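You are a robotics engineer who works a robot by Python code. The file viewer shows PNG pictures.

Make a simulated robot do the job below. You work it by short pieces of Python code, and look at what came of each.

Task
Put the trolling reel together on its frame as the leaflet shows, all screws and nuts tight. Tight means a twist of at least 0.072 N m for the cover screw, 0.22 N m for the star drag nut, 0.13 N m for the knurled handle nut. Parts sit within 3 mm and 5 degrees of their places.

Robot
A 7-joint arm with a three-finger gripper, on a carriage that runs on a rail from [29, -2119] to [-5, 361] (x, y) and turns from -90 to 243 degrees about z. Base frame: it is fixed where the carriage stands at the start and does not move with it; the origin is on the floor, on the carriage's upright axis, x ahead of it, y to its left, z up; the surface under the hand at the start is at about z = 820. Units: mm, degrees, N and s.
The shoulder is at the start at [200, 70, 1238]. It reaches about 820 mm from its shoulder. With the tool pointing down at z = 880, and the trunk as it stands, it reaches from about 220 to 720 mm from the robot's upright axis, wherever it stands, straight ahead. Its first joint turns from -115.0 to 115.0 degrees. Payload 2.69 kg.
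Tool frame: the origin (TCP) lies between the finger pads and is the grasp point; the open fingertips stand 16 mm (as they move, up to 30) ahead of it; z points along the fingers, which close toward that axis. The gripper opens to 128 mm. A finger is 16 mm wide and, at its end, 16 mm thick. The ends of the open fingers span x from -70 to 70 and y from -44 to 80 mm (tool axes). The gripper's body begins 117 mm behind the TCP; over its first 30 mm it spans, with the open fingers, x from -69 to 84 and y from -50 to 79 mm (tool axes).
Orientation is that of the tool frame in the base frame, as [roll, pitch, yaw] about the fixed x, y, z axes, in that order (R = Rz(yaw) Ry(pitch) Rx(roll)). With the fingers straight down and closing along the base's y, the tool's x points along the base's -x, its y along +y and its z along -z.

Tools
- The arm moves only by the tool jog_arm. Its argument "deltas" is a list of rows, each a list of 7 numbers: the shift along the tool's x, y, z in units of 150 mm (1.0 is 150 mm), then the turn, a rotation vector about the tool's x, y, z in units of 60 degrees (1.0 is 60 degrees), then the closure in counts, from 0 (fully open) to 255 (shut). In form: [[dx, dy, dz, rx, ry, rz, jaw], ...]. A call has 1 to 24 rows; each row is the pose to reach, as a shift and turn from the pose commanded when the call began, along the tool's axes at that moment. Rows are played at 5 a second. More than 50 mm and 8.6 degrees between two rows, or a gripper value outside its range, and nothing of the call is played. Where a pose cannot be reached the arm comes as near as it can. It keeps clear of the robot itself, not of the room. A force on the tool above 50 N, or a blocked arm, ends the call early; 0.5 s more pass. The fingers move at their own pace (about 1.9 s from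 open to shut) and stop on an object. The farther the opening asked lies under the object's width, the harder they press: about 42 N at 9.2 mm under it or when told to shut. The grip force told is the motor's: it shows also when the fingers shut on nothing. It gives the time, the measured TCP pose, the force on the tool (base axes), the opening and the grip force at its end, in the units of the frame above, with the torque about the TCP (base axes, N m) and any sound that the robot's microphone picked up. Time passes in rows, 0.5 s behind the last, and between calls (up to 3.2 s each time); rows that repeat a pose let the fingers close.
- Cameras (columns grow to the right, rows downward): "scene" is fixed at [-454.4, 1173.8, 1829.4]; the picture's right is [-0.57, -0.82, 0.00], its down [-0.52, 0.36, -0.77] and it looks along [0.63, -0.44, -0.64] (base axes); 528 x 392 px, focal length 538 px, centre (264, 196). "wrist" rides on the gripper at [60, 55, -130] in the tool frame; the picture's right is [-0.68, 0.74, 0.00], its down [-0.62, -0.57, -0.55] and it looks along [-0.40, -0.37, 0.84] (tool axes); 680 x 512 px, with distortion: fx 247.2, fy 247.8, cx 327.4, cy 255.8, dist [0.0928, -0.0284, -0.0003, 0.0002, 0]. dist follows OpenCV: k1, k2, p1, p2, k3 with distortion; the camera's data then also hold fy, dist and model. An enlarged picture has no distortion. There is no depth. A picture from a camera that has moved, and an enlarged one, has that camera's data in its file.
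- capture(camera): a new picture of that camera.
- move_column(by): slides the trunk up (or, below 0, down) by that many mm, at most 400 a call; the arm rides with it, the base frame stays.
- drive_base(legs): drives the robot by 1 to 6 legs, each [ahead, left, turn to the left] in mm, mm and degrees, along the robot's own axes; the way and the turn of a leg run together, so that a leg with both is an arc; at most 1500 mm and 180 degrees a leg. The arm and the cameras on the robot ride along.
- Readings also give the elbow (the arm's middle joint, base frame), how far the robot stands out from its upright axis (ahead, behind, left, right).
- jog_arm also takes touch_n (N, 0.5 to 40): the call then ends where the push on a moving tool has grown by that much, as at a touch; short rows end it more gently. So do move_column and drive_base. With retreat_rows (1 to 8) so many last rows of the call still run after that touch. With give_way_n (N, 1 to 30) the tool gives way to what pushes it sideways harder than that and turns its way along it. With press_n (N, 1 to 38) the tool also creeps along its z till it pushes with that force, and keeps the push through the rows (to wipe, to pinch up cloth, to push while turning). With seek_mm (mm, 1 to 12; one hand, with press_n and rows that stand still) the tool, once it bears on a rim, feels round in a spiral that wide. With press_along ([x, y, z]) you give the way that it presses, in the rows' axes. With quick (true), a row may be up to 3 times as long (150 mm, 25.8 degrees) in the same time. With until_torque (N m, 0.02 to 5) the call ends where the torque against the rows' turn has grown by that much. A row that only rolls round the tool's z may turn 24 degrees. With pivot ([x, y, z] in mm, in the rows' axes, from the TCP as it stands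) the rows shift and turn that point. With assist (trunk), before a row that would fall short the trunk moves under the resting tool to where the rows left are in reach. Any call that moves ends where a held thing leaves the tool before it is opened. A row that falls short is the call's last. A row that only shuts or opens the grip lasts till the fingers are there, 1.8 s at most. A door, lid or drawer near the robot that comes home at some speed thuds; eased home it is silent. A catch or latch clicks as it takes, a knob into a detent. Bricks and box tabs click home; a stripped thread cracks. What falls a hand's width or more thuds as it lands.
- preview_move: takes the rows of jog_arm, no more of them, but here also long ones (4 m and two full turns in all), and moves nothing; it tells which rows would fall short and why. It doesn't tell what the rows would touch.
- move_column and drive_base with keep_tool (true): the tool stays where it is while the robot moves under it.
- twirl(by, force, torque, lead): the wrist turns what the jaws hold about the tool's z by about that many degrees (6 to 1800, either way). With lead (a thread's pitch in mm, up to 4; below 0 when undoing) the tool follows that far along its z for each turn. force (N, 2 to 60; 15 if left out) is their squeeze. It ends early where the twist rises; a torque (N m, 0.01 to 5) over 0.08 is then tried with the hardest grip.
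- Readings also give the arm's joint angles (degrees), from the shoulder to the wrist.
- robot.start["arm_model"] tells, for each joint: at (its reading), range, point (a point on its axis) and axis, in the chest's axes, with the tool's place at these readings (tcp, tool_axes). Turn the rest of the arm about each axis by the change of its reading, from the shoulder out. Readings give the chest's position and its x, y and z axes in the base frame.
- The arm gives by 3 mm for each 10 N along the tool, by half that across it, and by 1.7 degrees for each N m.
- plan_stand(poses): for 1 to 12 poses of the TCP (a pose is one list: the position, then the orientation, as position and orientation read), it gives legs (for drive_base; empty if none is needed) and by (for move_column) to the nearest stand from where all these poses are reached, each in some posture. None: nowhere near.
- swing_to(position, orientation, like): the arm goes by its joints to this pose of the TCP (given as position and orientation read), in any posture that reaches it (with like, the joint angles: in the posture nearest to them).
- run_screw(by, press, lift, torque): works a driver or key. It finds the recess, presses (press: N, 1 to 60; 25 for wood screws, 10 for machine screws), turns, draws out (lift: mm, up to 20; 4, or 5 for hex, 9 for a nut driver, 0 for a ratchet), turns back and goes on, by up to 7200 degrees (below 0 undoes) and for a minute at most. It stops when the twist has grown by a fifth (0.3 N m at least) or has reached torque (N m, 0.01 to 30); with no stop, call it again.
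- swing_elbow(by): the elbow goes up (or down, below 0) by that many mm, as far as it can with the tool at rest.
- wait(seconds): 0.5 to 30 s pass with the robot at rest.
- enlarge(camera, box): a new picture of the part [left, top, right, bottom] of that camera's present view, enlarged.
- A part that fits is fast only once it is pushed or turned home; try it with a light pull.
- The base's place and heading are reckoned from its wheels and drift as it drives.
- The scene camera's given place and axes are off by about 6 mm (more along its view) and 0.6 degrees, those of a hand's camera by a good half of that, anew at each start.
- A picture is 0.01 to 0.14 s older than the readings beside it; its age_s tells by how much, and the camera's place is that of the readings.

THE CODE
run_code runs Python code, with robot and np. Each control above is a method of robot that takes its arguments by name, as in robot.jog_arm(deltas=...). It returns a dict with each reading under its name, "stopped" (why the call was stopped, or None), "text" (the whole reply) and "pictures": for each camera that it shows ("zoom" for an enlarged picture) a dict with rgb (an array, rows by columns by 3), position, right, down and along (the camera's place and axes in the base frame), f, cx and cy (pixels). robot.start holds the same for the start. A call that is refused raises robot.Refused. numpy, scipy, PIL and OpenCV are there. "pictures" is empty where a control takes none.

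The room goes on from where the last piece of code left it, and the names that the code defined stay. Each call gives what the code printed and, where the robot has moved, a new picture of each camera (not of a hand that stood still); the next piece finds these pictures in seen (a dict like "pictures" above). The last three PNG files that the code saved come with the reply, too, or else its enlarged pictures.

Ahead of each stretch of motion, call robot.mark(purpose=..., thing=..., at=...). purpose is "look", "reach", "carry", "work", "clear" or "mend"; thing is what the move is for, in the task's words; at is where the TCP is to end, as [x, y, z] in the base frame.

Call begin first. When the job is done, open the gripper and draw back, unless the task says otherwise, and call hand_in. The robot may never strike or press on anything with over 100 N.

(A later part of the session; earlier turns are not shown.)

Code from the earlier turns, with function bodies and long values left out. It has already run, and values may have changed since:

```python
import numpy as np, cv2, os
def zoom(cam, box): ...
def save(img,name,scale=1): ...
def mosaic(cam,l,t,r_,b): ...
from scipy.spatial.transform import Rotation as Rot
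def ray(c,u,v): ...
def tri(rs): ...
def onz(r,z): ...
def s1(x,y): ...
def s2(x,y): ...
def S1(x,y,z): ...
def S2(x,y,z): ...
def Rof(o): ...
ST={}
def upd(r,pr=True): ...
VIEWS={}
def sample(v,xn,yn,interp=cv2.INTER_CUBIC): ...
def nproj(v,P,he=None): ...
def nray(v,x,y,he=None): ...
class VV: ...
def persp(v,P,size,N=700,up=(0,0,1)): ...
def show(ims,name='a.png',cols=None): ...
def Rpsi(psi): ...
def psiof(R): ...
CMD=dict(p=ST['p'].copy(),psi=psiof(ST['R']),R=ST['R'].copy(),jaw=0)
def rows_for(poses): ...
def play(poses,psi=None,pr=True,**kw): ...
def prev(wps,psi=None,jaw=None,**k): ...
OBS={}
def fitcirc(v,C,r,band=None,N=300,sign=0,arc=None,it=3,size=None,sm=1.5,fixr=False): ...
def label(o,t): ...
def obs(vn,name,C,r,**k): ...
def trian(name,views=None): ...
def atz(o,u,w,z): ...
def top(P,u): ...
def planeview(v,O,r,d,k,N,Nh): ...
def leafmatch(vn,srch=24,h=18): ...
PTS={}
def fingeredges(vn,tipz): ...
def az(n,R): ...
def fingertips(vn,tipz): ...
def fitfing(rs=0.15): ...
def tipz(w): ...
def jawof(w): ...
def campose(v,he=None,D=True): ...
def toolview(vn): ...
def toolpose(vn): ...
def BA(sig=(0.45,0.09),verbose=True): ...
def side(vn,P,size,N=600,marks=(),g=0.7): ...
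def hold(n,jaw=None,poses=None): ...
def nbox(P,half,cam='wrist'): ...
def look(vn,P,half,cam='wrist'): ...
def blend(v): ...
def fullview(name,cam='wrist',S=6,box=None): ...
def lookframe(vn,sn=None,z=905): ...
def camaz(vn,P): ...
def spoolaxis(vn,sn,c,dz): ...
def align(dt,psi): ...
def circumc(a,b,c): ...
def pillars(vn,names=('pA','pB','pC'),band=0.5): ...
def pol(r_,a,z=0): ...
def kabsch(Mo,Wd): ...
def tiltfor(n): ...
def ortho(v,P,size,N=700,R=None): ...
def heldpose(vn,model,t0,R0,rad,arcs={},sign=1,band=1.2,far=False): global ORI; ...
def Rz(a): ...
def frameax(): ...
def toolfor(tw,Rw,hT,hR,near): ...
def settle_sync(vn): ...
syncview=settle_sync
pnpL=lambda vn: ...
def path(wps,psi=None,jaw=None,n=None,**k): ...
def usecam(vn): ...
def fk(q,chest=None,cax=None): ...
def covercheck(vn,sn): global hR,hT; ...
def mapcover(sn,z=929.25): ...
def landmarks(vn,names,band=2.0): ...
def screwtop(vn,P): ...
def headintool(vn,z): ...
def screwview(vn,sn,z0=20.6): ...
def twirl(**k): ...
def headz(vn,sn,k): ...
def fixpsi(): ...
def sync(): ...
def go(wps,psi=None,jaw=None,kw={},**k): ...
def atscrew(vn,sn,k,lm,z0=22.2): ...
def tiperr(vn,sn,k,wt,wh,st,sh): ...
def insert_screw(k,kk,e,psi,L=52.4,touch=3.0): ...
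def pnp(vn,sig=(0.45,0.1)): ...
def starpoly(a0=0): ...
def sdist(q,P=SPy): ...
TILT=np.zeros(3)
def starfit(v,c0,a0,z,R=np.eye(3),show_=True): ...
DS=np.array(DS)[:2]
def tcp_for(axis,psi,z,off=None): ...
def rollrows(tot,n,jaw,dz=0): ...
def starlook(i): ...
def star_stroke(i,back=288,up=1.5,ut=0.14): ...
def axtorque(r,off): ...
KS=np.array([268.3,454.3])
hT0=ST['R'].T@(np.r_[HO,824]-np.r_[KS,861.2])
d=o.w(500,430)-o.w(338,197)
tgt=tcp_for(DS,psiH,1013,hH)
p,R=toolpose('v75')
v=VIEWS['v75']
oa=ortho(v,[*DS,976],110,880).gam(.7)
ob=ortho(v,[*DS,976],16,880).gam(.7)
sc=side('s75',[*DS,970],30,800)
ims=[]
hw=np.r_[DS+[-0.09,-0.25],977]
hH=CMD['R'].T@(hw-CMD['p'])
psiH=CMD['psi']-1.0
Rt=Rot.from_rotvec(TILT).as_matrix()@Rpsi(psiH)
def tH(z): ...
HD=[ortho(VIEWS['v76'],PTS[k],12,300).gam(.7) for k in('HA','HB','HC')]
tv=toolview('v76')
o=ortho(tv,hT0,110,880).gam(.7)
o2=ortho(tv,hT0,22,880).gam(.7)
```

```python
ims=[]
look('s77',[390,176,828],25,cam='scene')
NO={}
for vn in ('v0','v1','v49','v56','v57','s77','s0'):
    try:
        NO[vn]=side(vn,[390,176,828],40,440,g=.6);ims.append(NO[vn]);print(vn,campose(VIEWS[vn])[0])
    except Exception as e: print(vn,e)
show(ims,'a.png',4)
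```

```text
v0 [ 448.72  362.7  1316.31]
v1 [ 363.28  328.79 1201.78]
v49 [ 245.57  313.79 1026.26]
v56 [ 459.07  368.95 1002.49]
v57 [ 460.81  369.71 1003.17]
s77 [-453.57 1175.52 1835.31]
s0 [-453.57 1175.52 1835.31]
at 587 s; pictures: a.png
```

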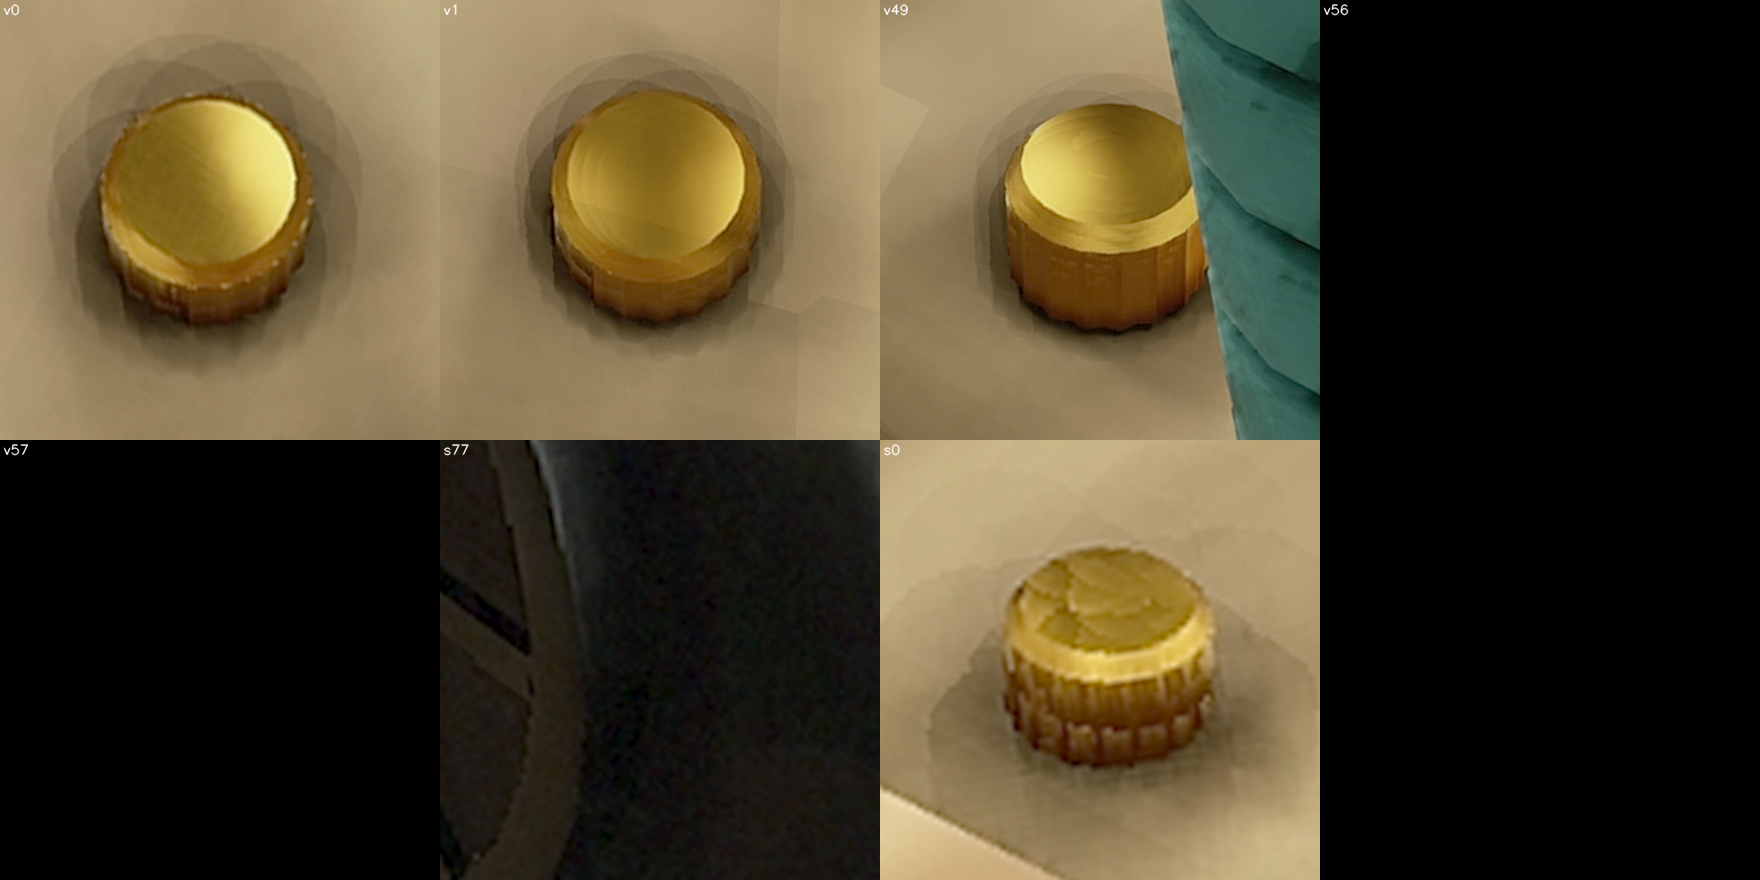

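```python
P,e=tri([NO['v0'].ray(207,180),NO['v1'].ray(216,176),NO['v49'].ray(230,164),NO['s0'].ray(230,158)]);print(P,e)
KN=P[:2].copy();KNz=P[2]
TILT[:]=0
p0=CMD['p'].copy()
for ps in (-54,-30,0):
    prev([p0+[0,0,35],[385,330,1010],[KN[0],KN[1]+15,930],[*KN,872]],ps,jawof(40),n=18)
```

```text
[390.63 174.05 833.5 ] [0.013102507316264517, 0.08174392749973756, 0.14538089013993233, 0.17670589551853388]
every row is in reach
every row is in reach
every row is in reach
at 587 s; pictures: scene, wrist
```

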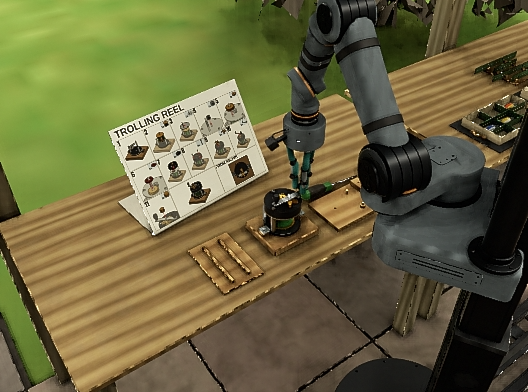

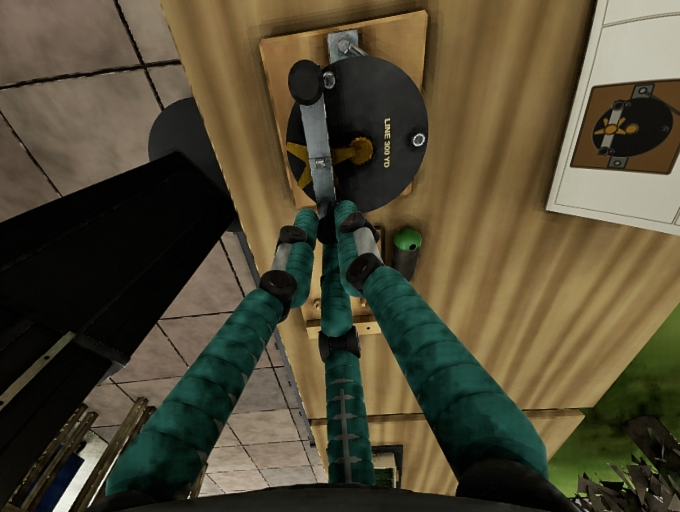

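```python
robot.mark(purpose='carry',thing='handle',at=[float(x) for x in p0-[0,0,1.2]])
q=(p0-[0,0,1.2],CMD['R'],CMD['jaw'])
r=play([q,q])
robot.mark(purpose='clear',thing='handle',at=[float(x) for x in p0+[0,0,32]])
r=play(hold(1,jawof(32)))
robot.mark(purpose='reach',thing='knurled handle nut',at=[*map(float,KN),852.])
r=go([p0+[0,0,48],[385,330,1010],[KN[0],KN[1]+8,925],[*KN,870]],25,jawof(38),n=18,rot_win=(0.2,0.85),rnd=22)
look('v78',[*KN,828],40);look('s78',[*DS,955],55,cam='scene')
o2=ortho(VIEWS['v78'],[*KN,KNz],39,780).gam(.6);o2.circ([*KN,KNz],8)
show([o2,side('s78',[*DS,955],110,780)]);show([side('s78',[*DS,955],30,900)],'b.png')
```

```text
time_s: 587.0 | position: [378.7, 485.9, 991.4] | orientation: [179.9, 0.1, 126.2] | wrist_force: [0.3, -0.6, 0.9] | torque: [0.0, 0.03, 0.0] | gripper_width: 16.0 | grasp_force: 24.5 | joint angles: [-58.5, 99.3, 36.9, 117.2, -7.7, 29.8, 36.1] | joints allow a turn about the tool's z of: [130.0, -210.0]
  cmd [378.7 486.  990.2] -53.8 meas-cmd [ 0.  -0.1  1.2] [0. 0. 0.] stopped: None
time_s: 587.8 | position: [378.5, 485.3, 990.5] | orientation: [179.9, 0.0, 126.2] | wrist_force: [0.0, -0.4, 0.4] | mean force: [0.04, -0.12, -0.18] | torque: [-0.04, -0.02, 0.01] | gripper_width: 32.3 | grasp_force: 0.0 | joint angles: [-58.5, 99.4, 37.0, 117.3, -7.6, 29.5, 36.0] | joints allow a turn about the tool's z of: [130.0, -210.0]
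  cmd [378.7 486.  990.2] -53.8 meas-cmd [-0.2 -0.7  0.3] [0.08 0.06 0.  ] stopped: None
time_s: 592.0 | position: [386.7, 174.8, 872.0] | orientation: [179.9, 0.0, -155.1] | wrist_force: [0.6, 0.1, -0.3] | torque: [-0.02, 0.0, 0.01] | gripper_width: 42.2 | grasp_force: 0.8 | joint angles: [-17.4, 102.3, 65.1, 89.6, -7.6, 29.4, -86.7] | joints allow a turn about the tool's z of: [260.0, -260.0]
  cmd [390.63 174.05 870.  ] 25 meas-cmd [-3.93  0.75  2.  ] [ 0.09  0.04 -0.1 ] stopped: None
at 592 s; pictures: scene, wrist, a.png, b.png
```

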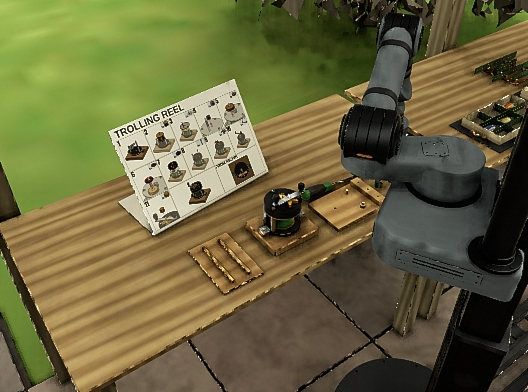

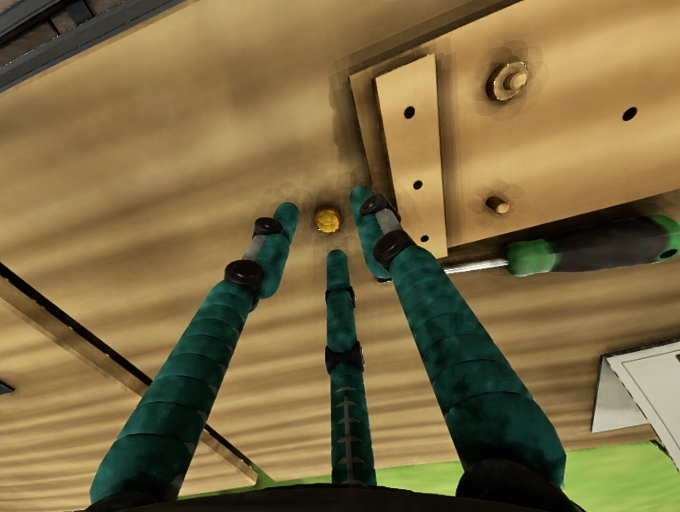

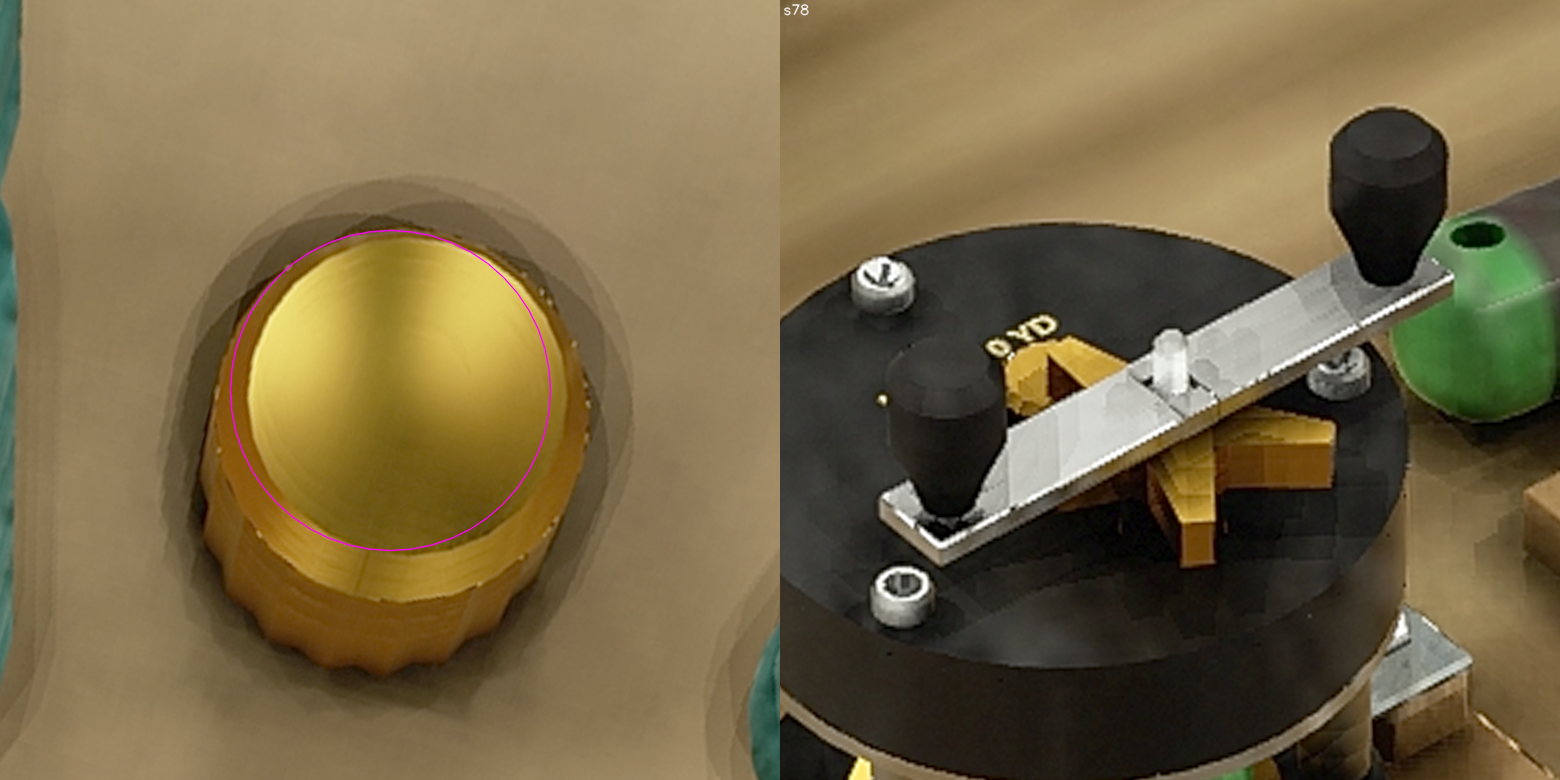

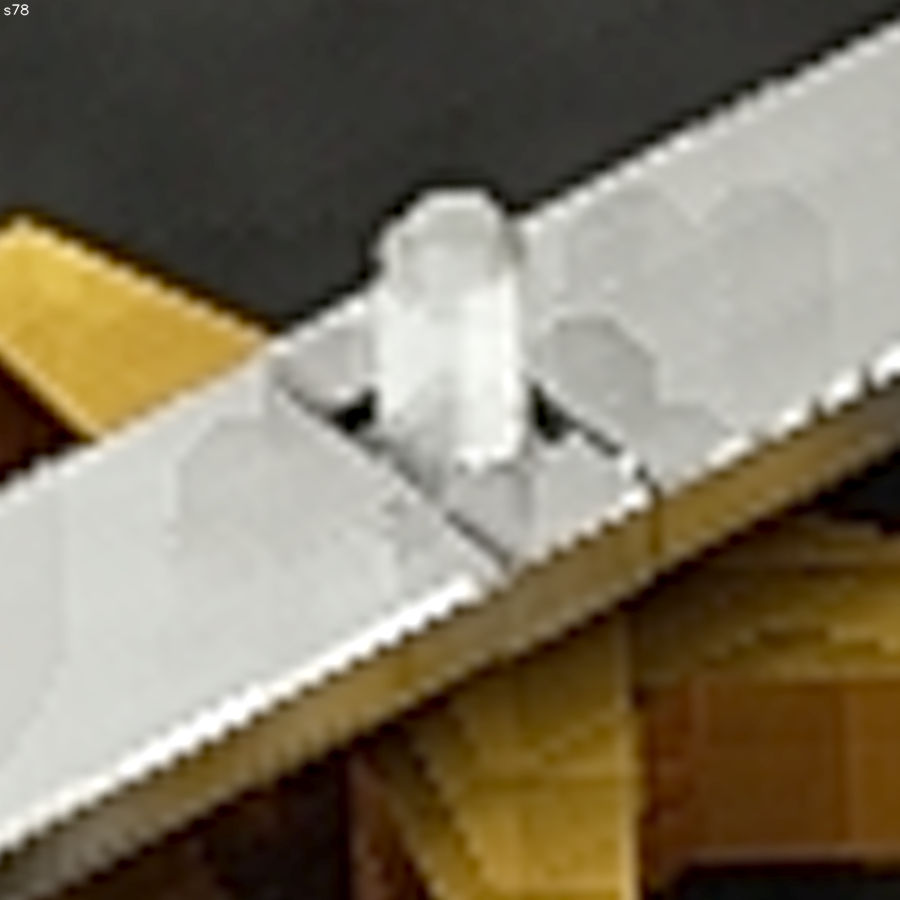

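```python
t=KN+np.array([1.8,-1.0])
r=go([[*t,863],[*t,852.5]],25,jawof(28),n=4,kw=dict(touch_n=5))
look('v79',[*KN,828],40)
tv=toolview('v79');zz=ST['p'][2]-KNz
o2=ortho(tv,[0,0,zz],39,780).gam(.6);o2.circ([0,0,zz],8);show([o2]);print(zz,tipz(19))
```

```text
time_s: 593.2 | position: [390.2, 172.1, 853.7] | orientation: [179.7, -0.2, -155.1] | wrist_force: [-0.1, 0.2, 0.1] | torque: [0.03, -0.02, 0.02] | gripper_width: 27.8 | grasp_force: 0.3 | joint angles: [-16.1, 101.1, 68.2, 87.7, -7.5, 28.3, -86.2] | joints allow a turn about the tool's z of: [260.0, -260.0]
  cmd [392.43 173.05 852.5 ] 25 meas-cmd [-2.23 -0.95  1.2 ] [ 0.19  0.31 -0.1 ] stopped: None
20.198881054302888 28.873250613883307
at 593 s; pictures: scene, wrist, a.png
```

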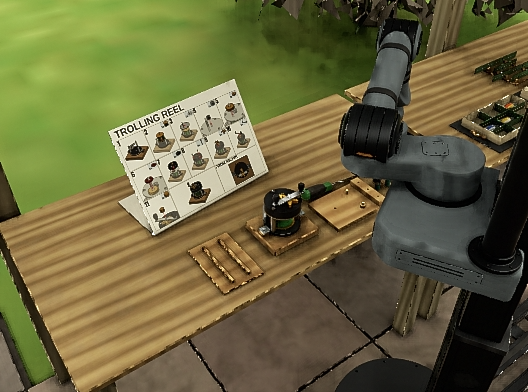

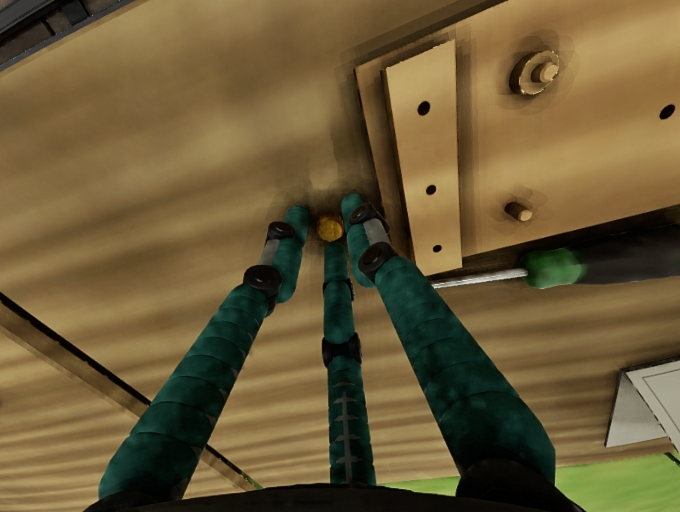

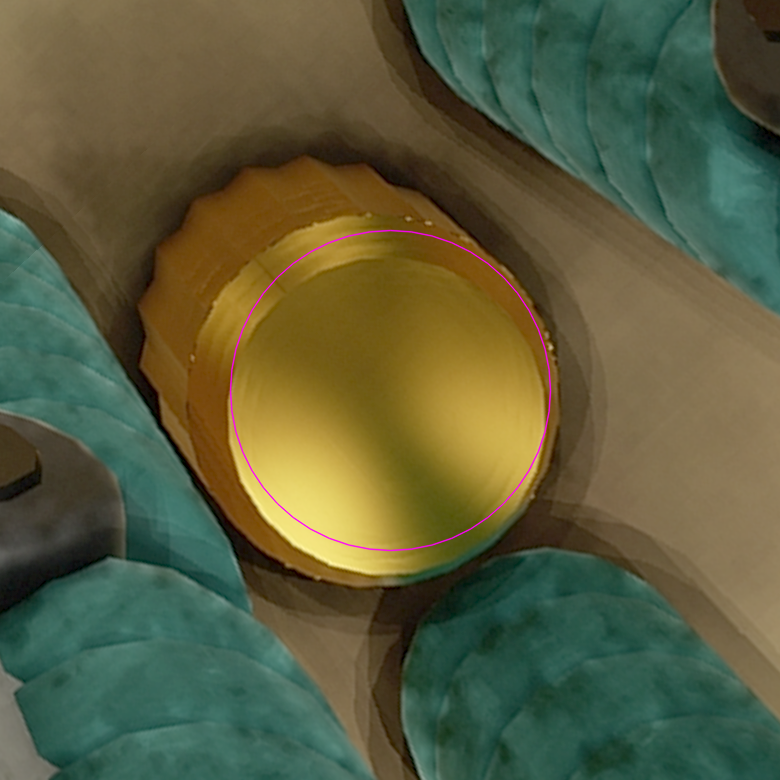

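```python
j=float(jawof(11.5))
q=(CMD['p']-[0,0,0.6],CMD['R'],j)
r=play([q,q,q])
look('v80',[*KN,828],40)
tv=toolview('v80');zz=ST['p'][2]-KNz
o2=ortho(tv,[0,0,zz],39,780).gam(.6);o2.circ([0,0,zz],8);show([o2]);print(zz)
```

```text
time_s: 594.6 | position: [389.9, 174.6, 852.8] | orientation: [179.8, -0.2, -155.1] | wrist_force: [-0.8, 0.4, 1.2] | mean force: [0.17, 0.47, 0.07] | torque: [0.01, -0.03, 0.01] | gripper_width: 18.4 | grasp_force: 27.4 | joint angles: [-16.1, 101.1, 68.3, 87.6, -7.5, 28.2, -86.2] | joints allow a turn about the tool's z of: [260.0, -260.0]
  cmd [392.43 173.05 851.9 ] 25 meas-cmd [-2.53  1.55  0.9 ] [ 0.1   0.27 -0.1 ] stopped: None
19.298881054302797
at 595 s; pictures: scene, wrist, a.png
```

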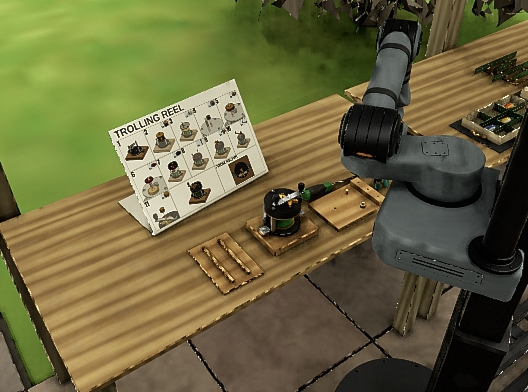

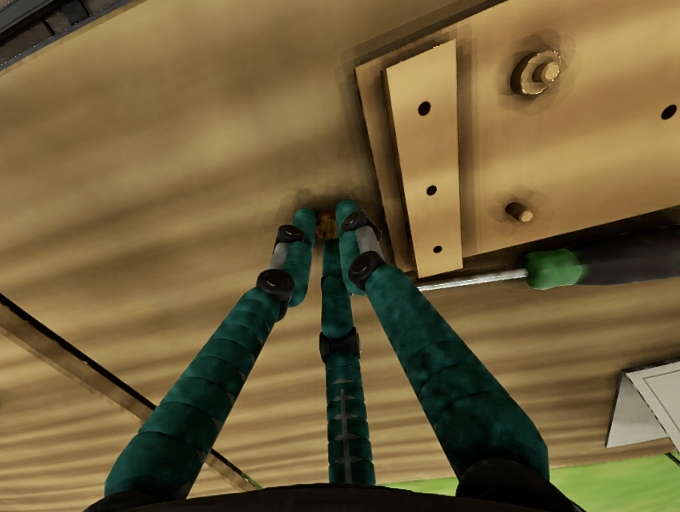

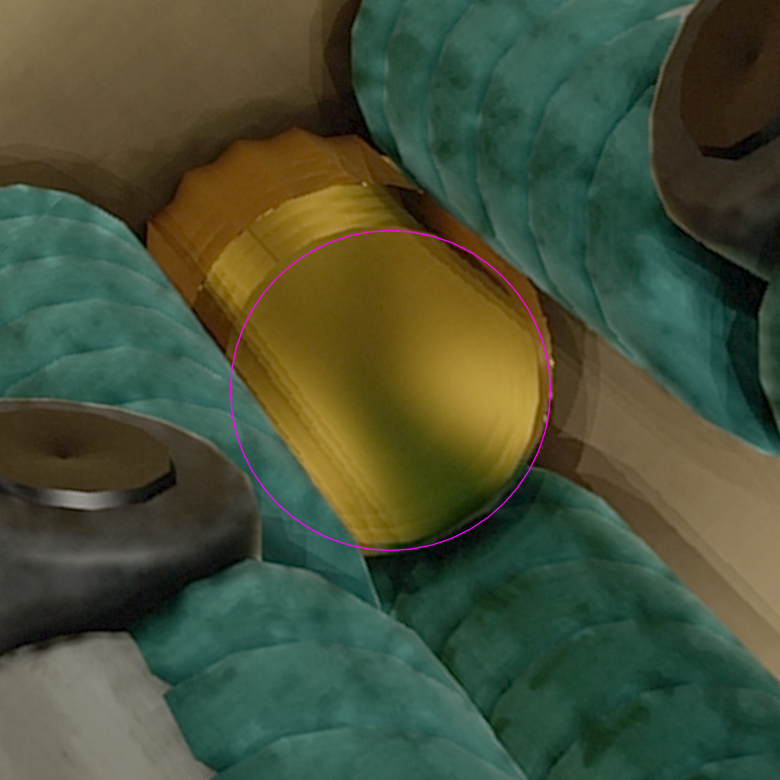

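```python
robot.mark(purpose='carry',thing='knurled handle nut',at=[*map(float,DS),992.])
r=go([[KN[0],KN[1]+3,930],[384,340,1040],[DS[0],DS[1],1046],[*DS,1005]],100,n=20,rot_win=(0.1,0.75),rnd=35)
look('v81',[390,525,945],75);look('s81',[*DS,965],50,cam='scene')
HD=[ortho(VIEWS['v81'],PTS[k],12,300).gam(.7) for k in('HA','HB','HC')]
tv=toolview('v81');o2=ortho(tv,[0,0,zz],39,780).gam(.6);o2.circ([0,0,zz],8)
show([o2,side('v81',[*DS,960],60,780)]);show(HD,'b.png');show([side('s81',[*DS,968],110,900),side('s81',[*DS,968],30,900)],'c.png')
```

```text
time_s: 599.1 | position: [376.7, 527.8, 1006.4] | orientation: [179.7, 0.2, -80.3] | wrist_force: [0.0, -0.6, -0.4] | torque: [0.04, 0.0, 0.0] | gripper_width: 18.4 | grasp_force: 27.1 | joint angles: [-54.4, 88.4, 31.8, 121.4, -7.8, 31.4, -111.3] | joints allow a turn about the tool's z of: [280.0, -60.0]
  cmd [ 377.4  526.9 1005. ] 100 meas-cmd [-0.7  0.9  1.4] [ 0.15  0.33 -0.3 ] stopped: None
at 599 s; pictures: scene, wrist, a.png, b.png, c.png
```

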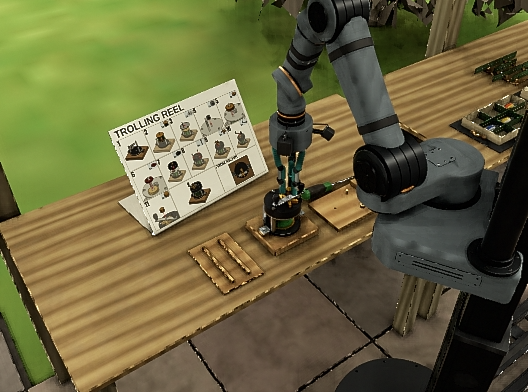

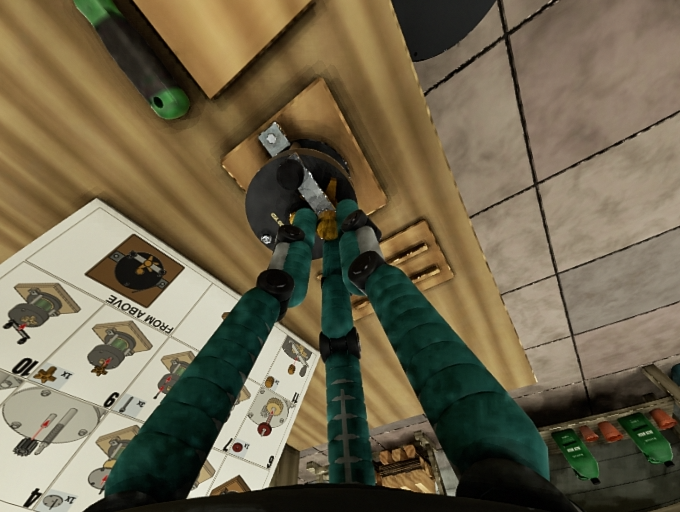

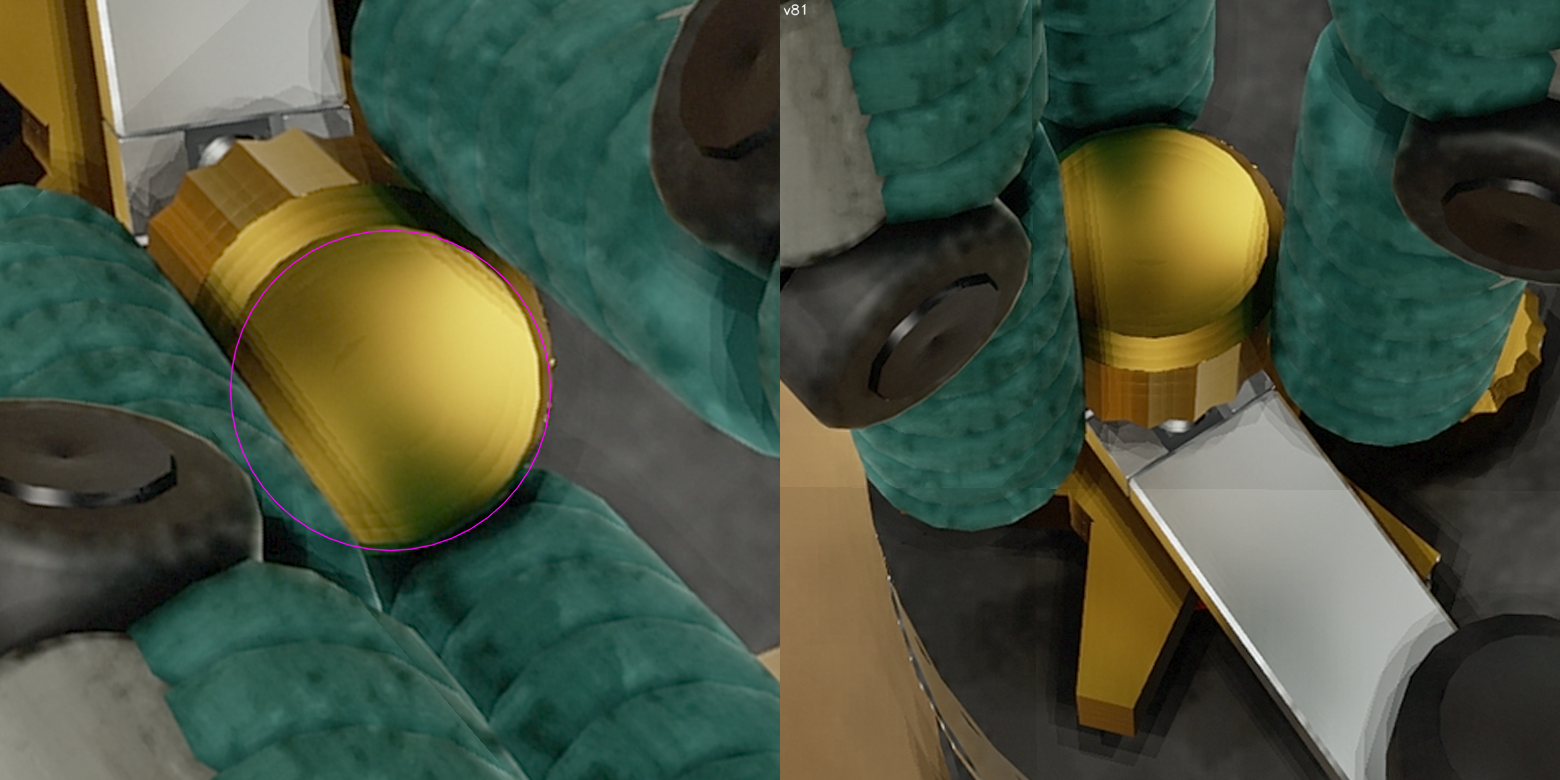

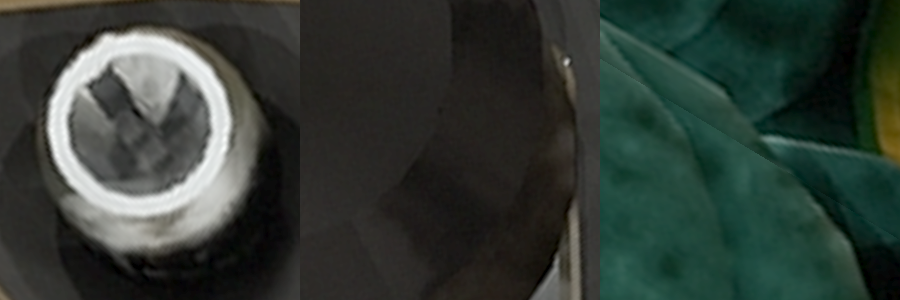

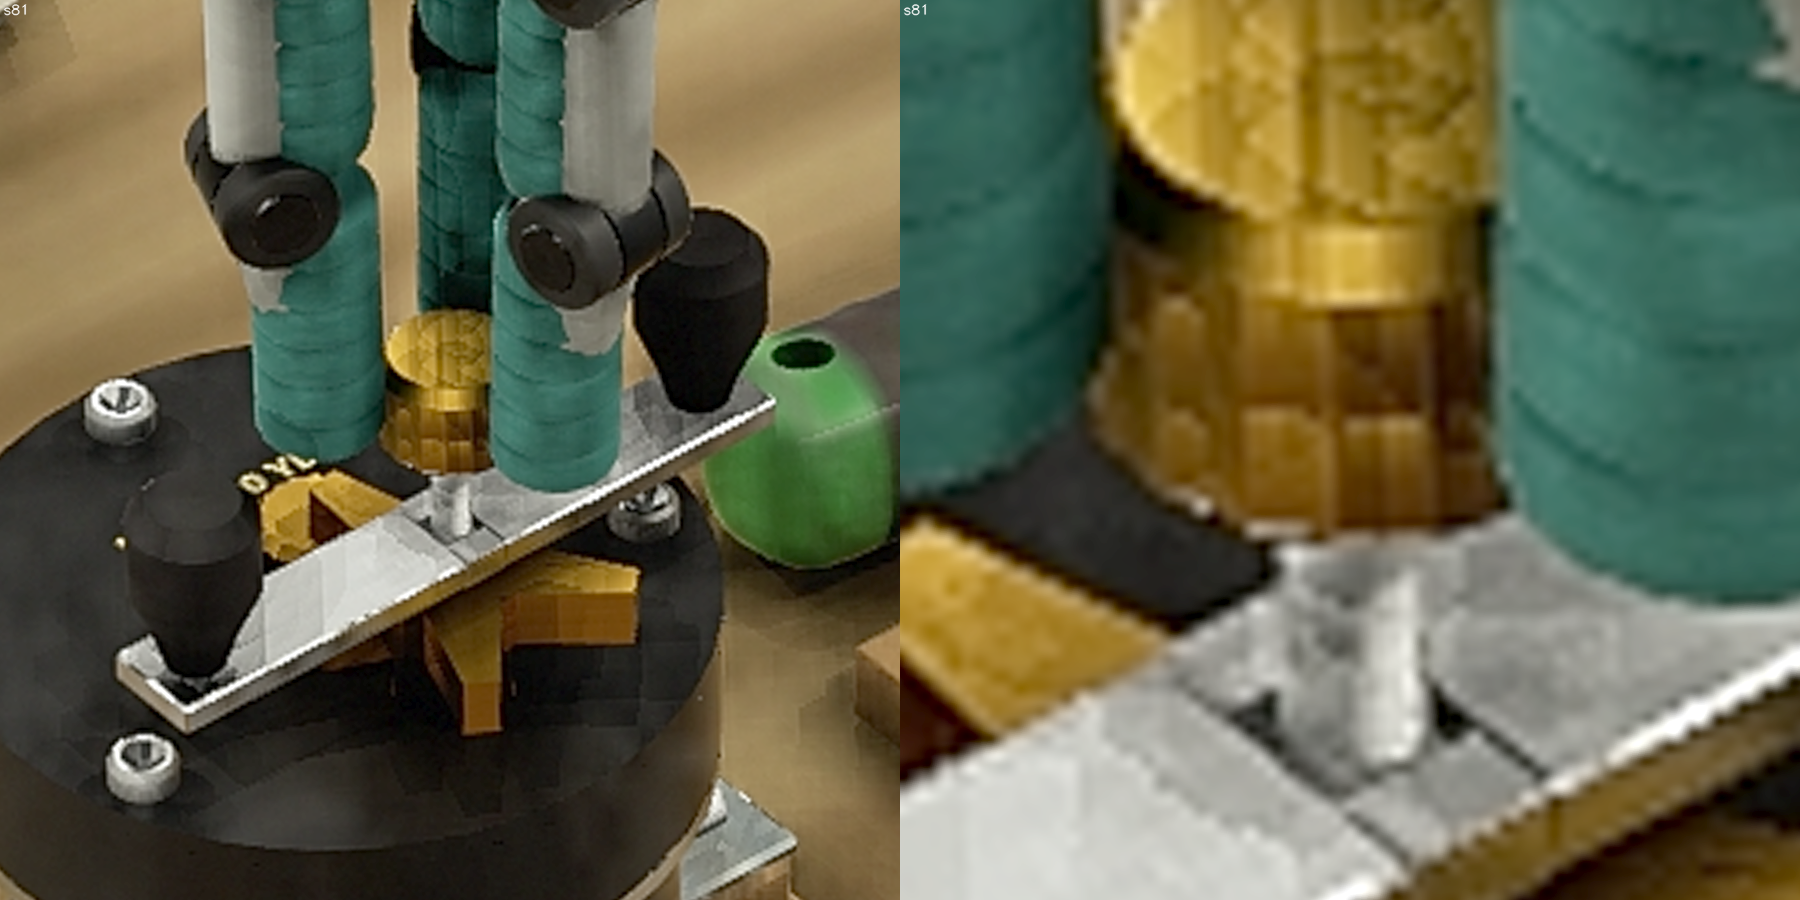

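```python
OBS[('v81','HA')]=HD[0].n(139,124);pnp('v81');p,R=toolpose('v81');print(p,np.degrees(tiltfor(-R[:,2])))
print('nut top',p+R@np.array([0.1,0.3,20]),'bottom',p+R@np.array([0.1,0.3,33.3]))
o=ortho(VIEWS['v81'],[*DS,956],30,900).gam(.7)
sq=np.array([[3,3],[3,-3],[-3,-3],[-3,3]])@Rz(.72)[:2,:2].T+DS
o.draw(np.c_[sq,np.full(4,956)],closed=True)
bar=np.array([[7,20],[7,-20],[-7,-20],[-7,20]])@Rz(.72)[:2,:2].T+DS;o.draw(np.c_[bar,np.full(4,956)],closed=True)
nt=p+R@np.array([0.1,0.3,20]);o.circ(nt,8,n=36)
sc=side('s81',[*DS,975],36,900);sc.circ(nt,8,n=36);sc.circ(nt-[0,0,13.3],9.4,n=36);sc.circ([*DS,956],2.5,n=24)
show([o,sc])
```

```text
pnp v81 [-0.01  0.06 -0.01] [-0.57 -0.2  -0.35] res mm [ 0.01 -0.02]
[ 376.04  527.64 1005.8 ] [ 0.11  0.37 -0.  ]
nut top [375.63 527.53 985.8 ] bottom [375.55 527.55 972.5 ]
at 599 s; pictures: a.png
```

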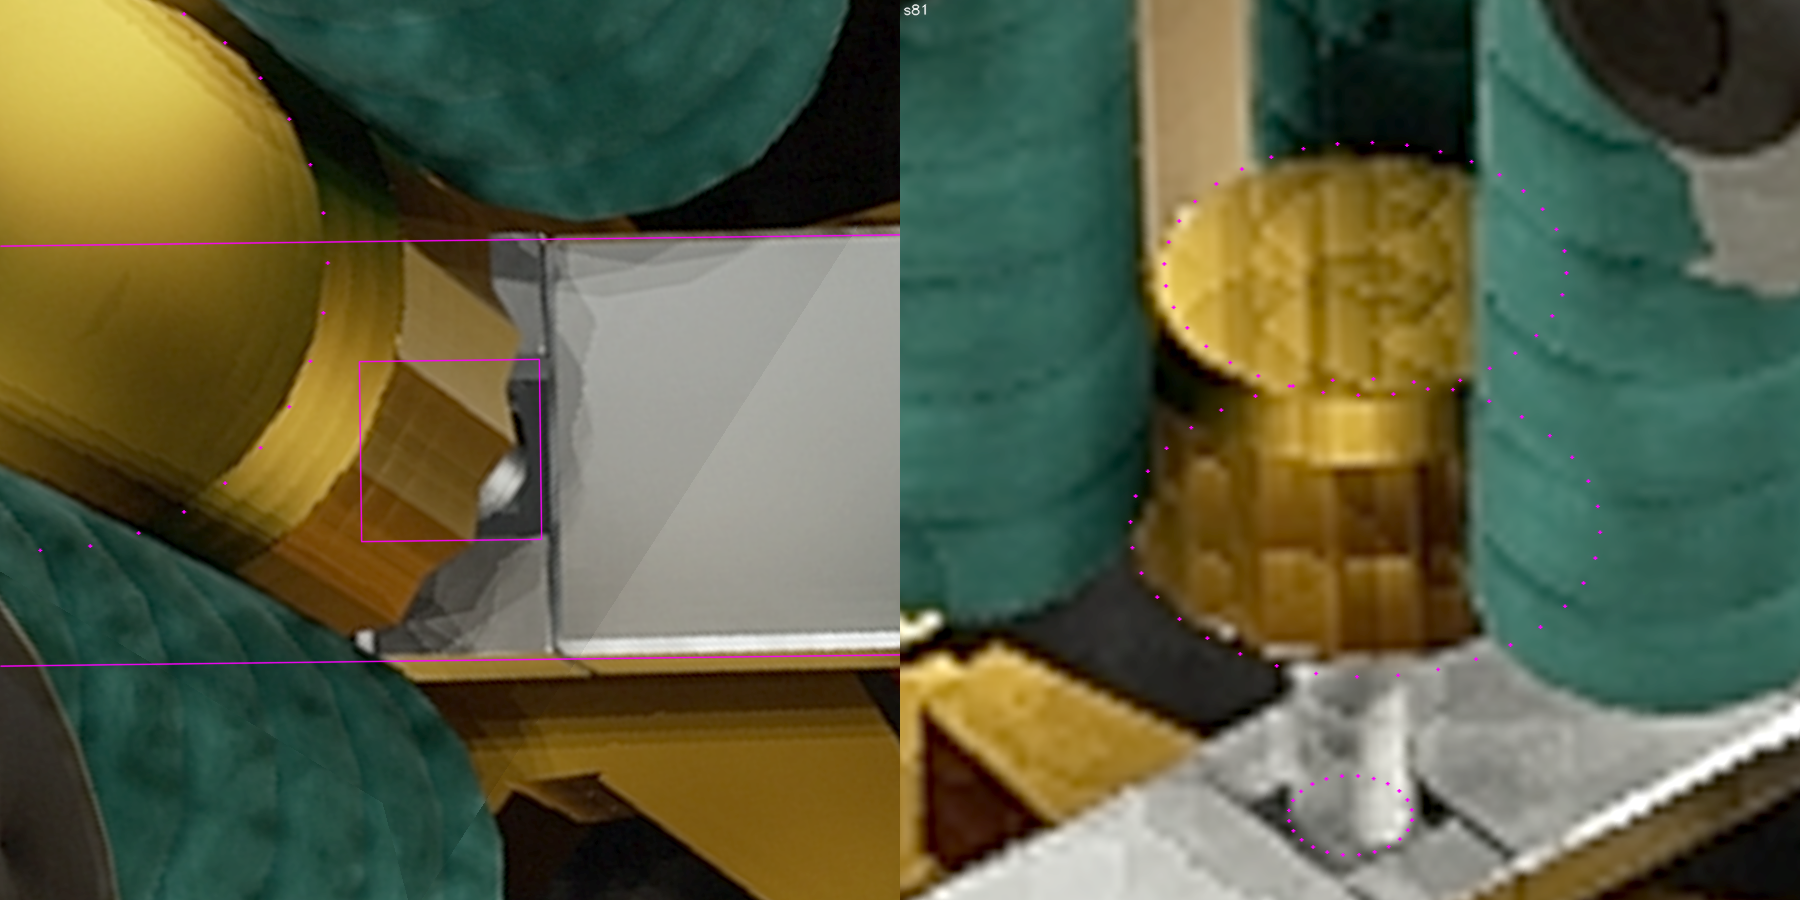

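```python
syncview('v81')
nO=np.array([0.1,0.25,33.3])
t=tcp_for(DS+[-0.05,-0.15],100,1000.2,nO);print(t)
r=go([np.r_[t[:2],1003],t],100,n=4,kw=dict(touch_n=3))
def nutlook(i):
    vn,sn='v%d'%i,'s%d'%i
    look(vn,[390,525,945],75);look(sn,[*DS,965],30,cam='scene')
    HD=[ortho(VIEWS[vn],PTS[k],12,300).gam(.7) for k in('HA','HB','HC')];show(HD,'b.png')
    o=ortho(VIEWS[vn],[*DS,956],36,900).gam(.7);o.draw(np.c_[bar,np.full(4,956)],closed=True)
    sc=side(sn,[*DS,965],36,900);sc.circ([*DS,956],2.5,n=24);show([o,sc]);return HD
HD=nutlook(82)
```

```text
view tool [ 376.04  527.64 1005.8 ] - cmd [-1.36  0.74  0.8 ] - meas [-0.66 -0.16 -0.6 ] tilt [0.11 0.37] psi 99.69
[ 377.58  526.89 1000.2 ]
time_s: 600.3 | position: [378.5, 527.7, 1000.5] | orientation: [-179.9, -0.1, -79.8] | wrist_force: [0.2, -0.4, -0.3] | torque: [-0.01, 0.01, 0.0] | gripper_width: 18.4 | grasp_force: 27.0 | joint angles: [-54.7, 88.4, 32.9, 121.3, -8.0, 29.7, -110.6] | joints allow a turn about the tool's z of: [280.0, -60.0]
  cmd [ 377.58  526.89 1000.2 ] 100 meas-cmd [0.92 0.81 0.3 ] [-0.08 -0.12  0.2 ] stopped: None
at 600 s; pictures: scene, wrist, b.png, a.png
```

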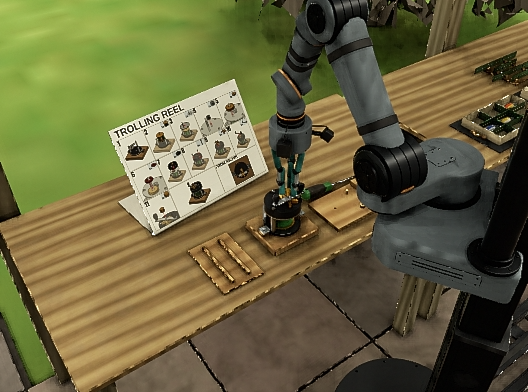

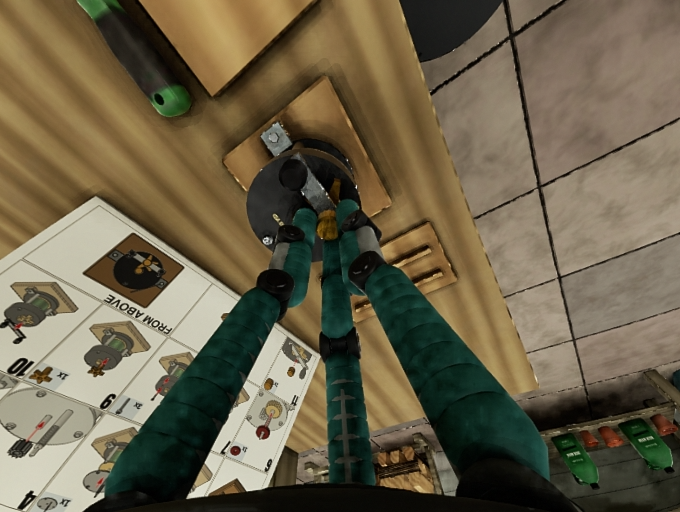

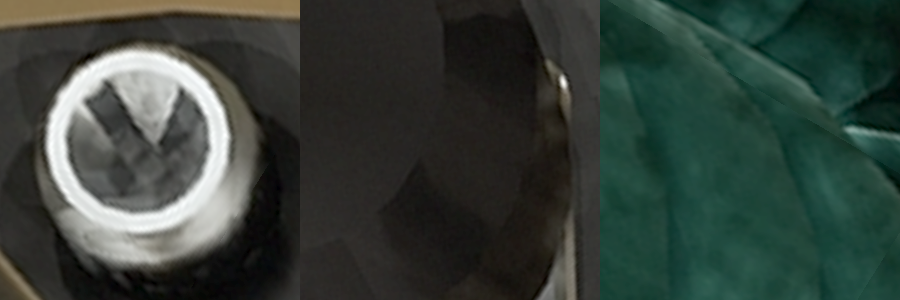

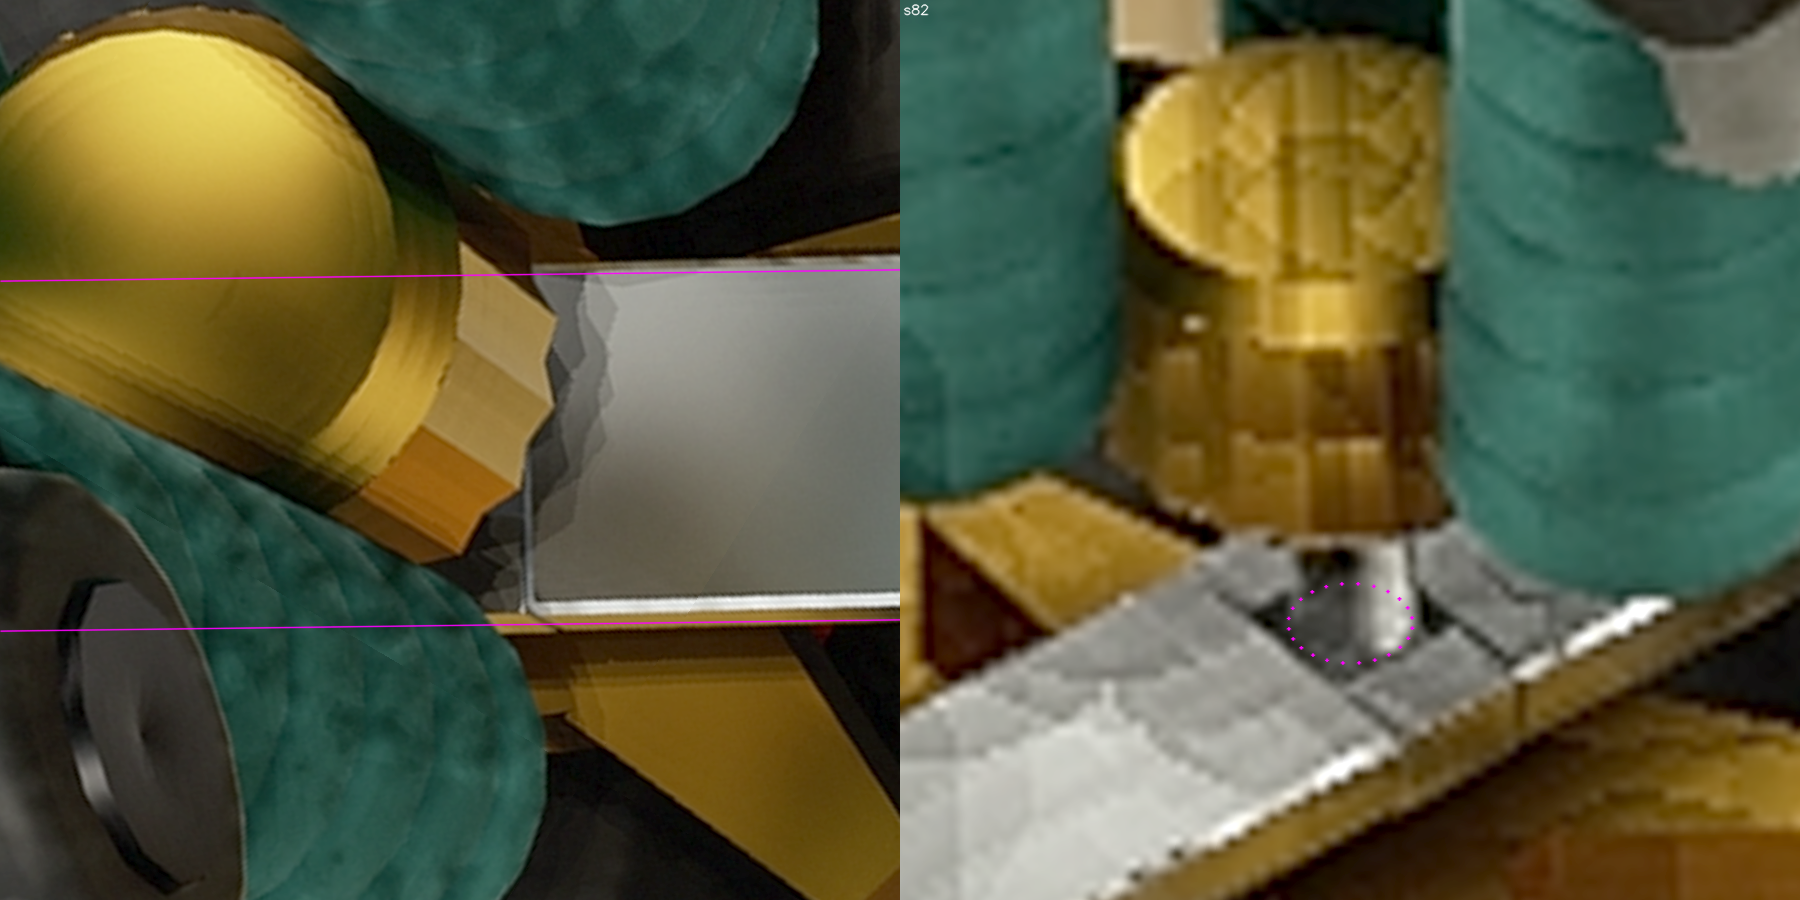

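```python
OBS[('v82','HA')]=HD[0].n(138,141);pnp('v82');syncview('v82')
nb=CMD['p']+CMD['R']@nO;print('nut bottom',nb)
e=nb[:2]-DS;print(e,e@[.57,.82])
e=e+np.array([.57,.82])*0.5*(1.0-e@[.57,.82]);print(e)
assert np.linalg.norm(e)<1.8
t=CMD['p'][:2]-e
r=go([np.r_[t,999.2],np.r_[t,989.5]],100,n=8,ease=0,rnd=1,kw=dict(touch_n=4))
HD=nutlook(83)
```

```text
pnp v82 [-0.02  0.02 -0.02] [-0.16 -0.29 -0.18] res mm [-0.   -0.01]
view tool [ 378.24  527.43 1000.18] - cmd [ 0.66  0.54 -0.02] - meas [-0.26 -0.27 -0.32] tilt [-0.13 -0.1 ] psi 100.23
nut bottom [378.07 527.21 966.88]
[0.67 0.31] 0.632948231730823
[0.77 0.46]
time_s: 602.2 | position: [376.6, 526.4, 993.5] | orientation: [-179.9, -0.2, -79.9] | wrist_force: [0.6, -0.2, 0.0] | torque: [-0.02, 0.0, -0.03] | gripper_width: 18.4 | grasp_force: 27.3 | joint angles: [-54.9, 88.7, 34.1, 121.5, -7.6, 28.0, -110.1] | joints allow a turn about the tool's z of: [280.0, -60.0] | stopped in row 7: the force on the tool changed by as much as was asked; the commanded pose now lies on the row's line, as far along as the tool got
  cmd [376.6 526.4 993.5] 100.1 meas-cmd [0. 0. 0.] [0. 0. 0.] stopped: stopped in row 7: the force on the tool changed by as much as was asked; the commanded pose now lies on the row's line, as far along as the tool got
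at 602 s; pictures: scene, wrist, b.png, a.png
```

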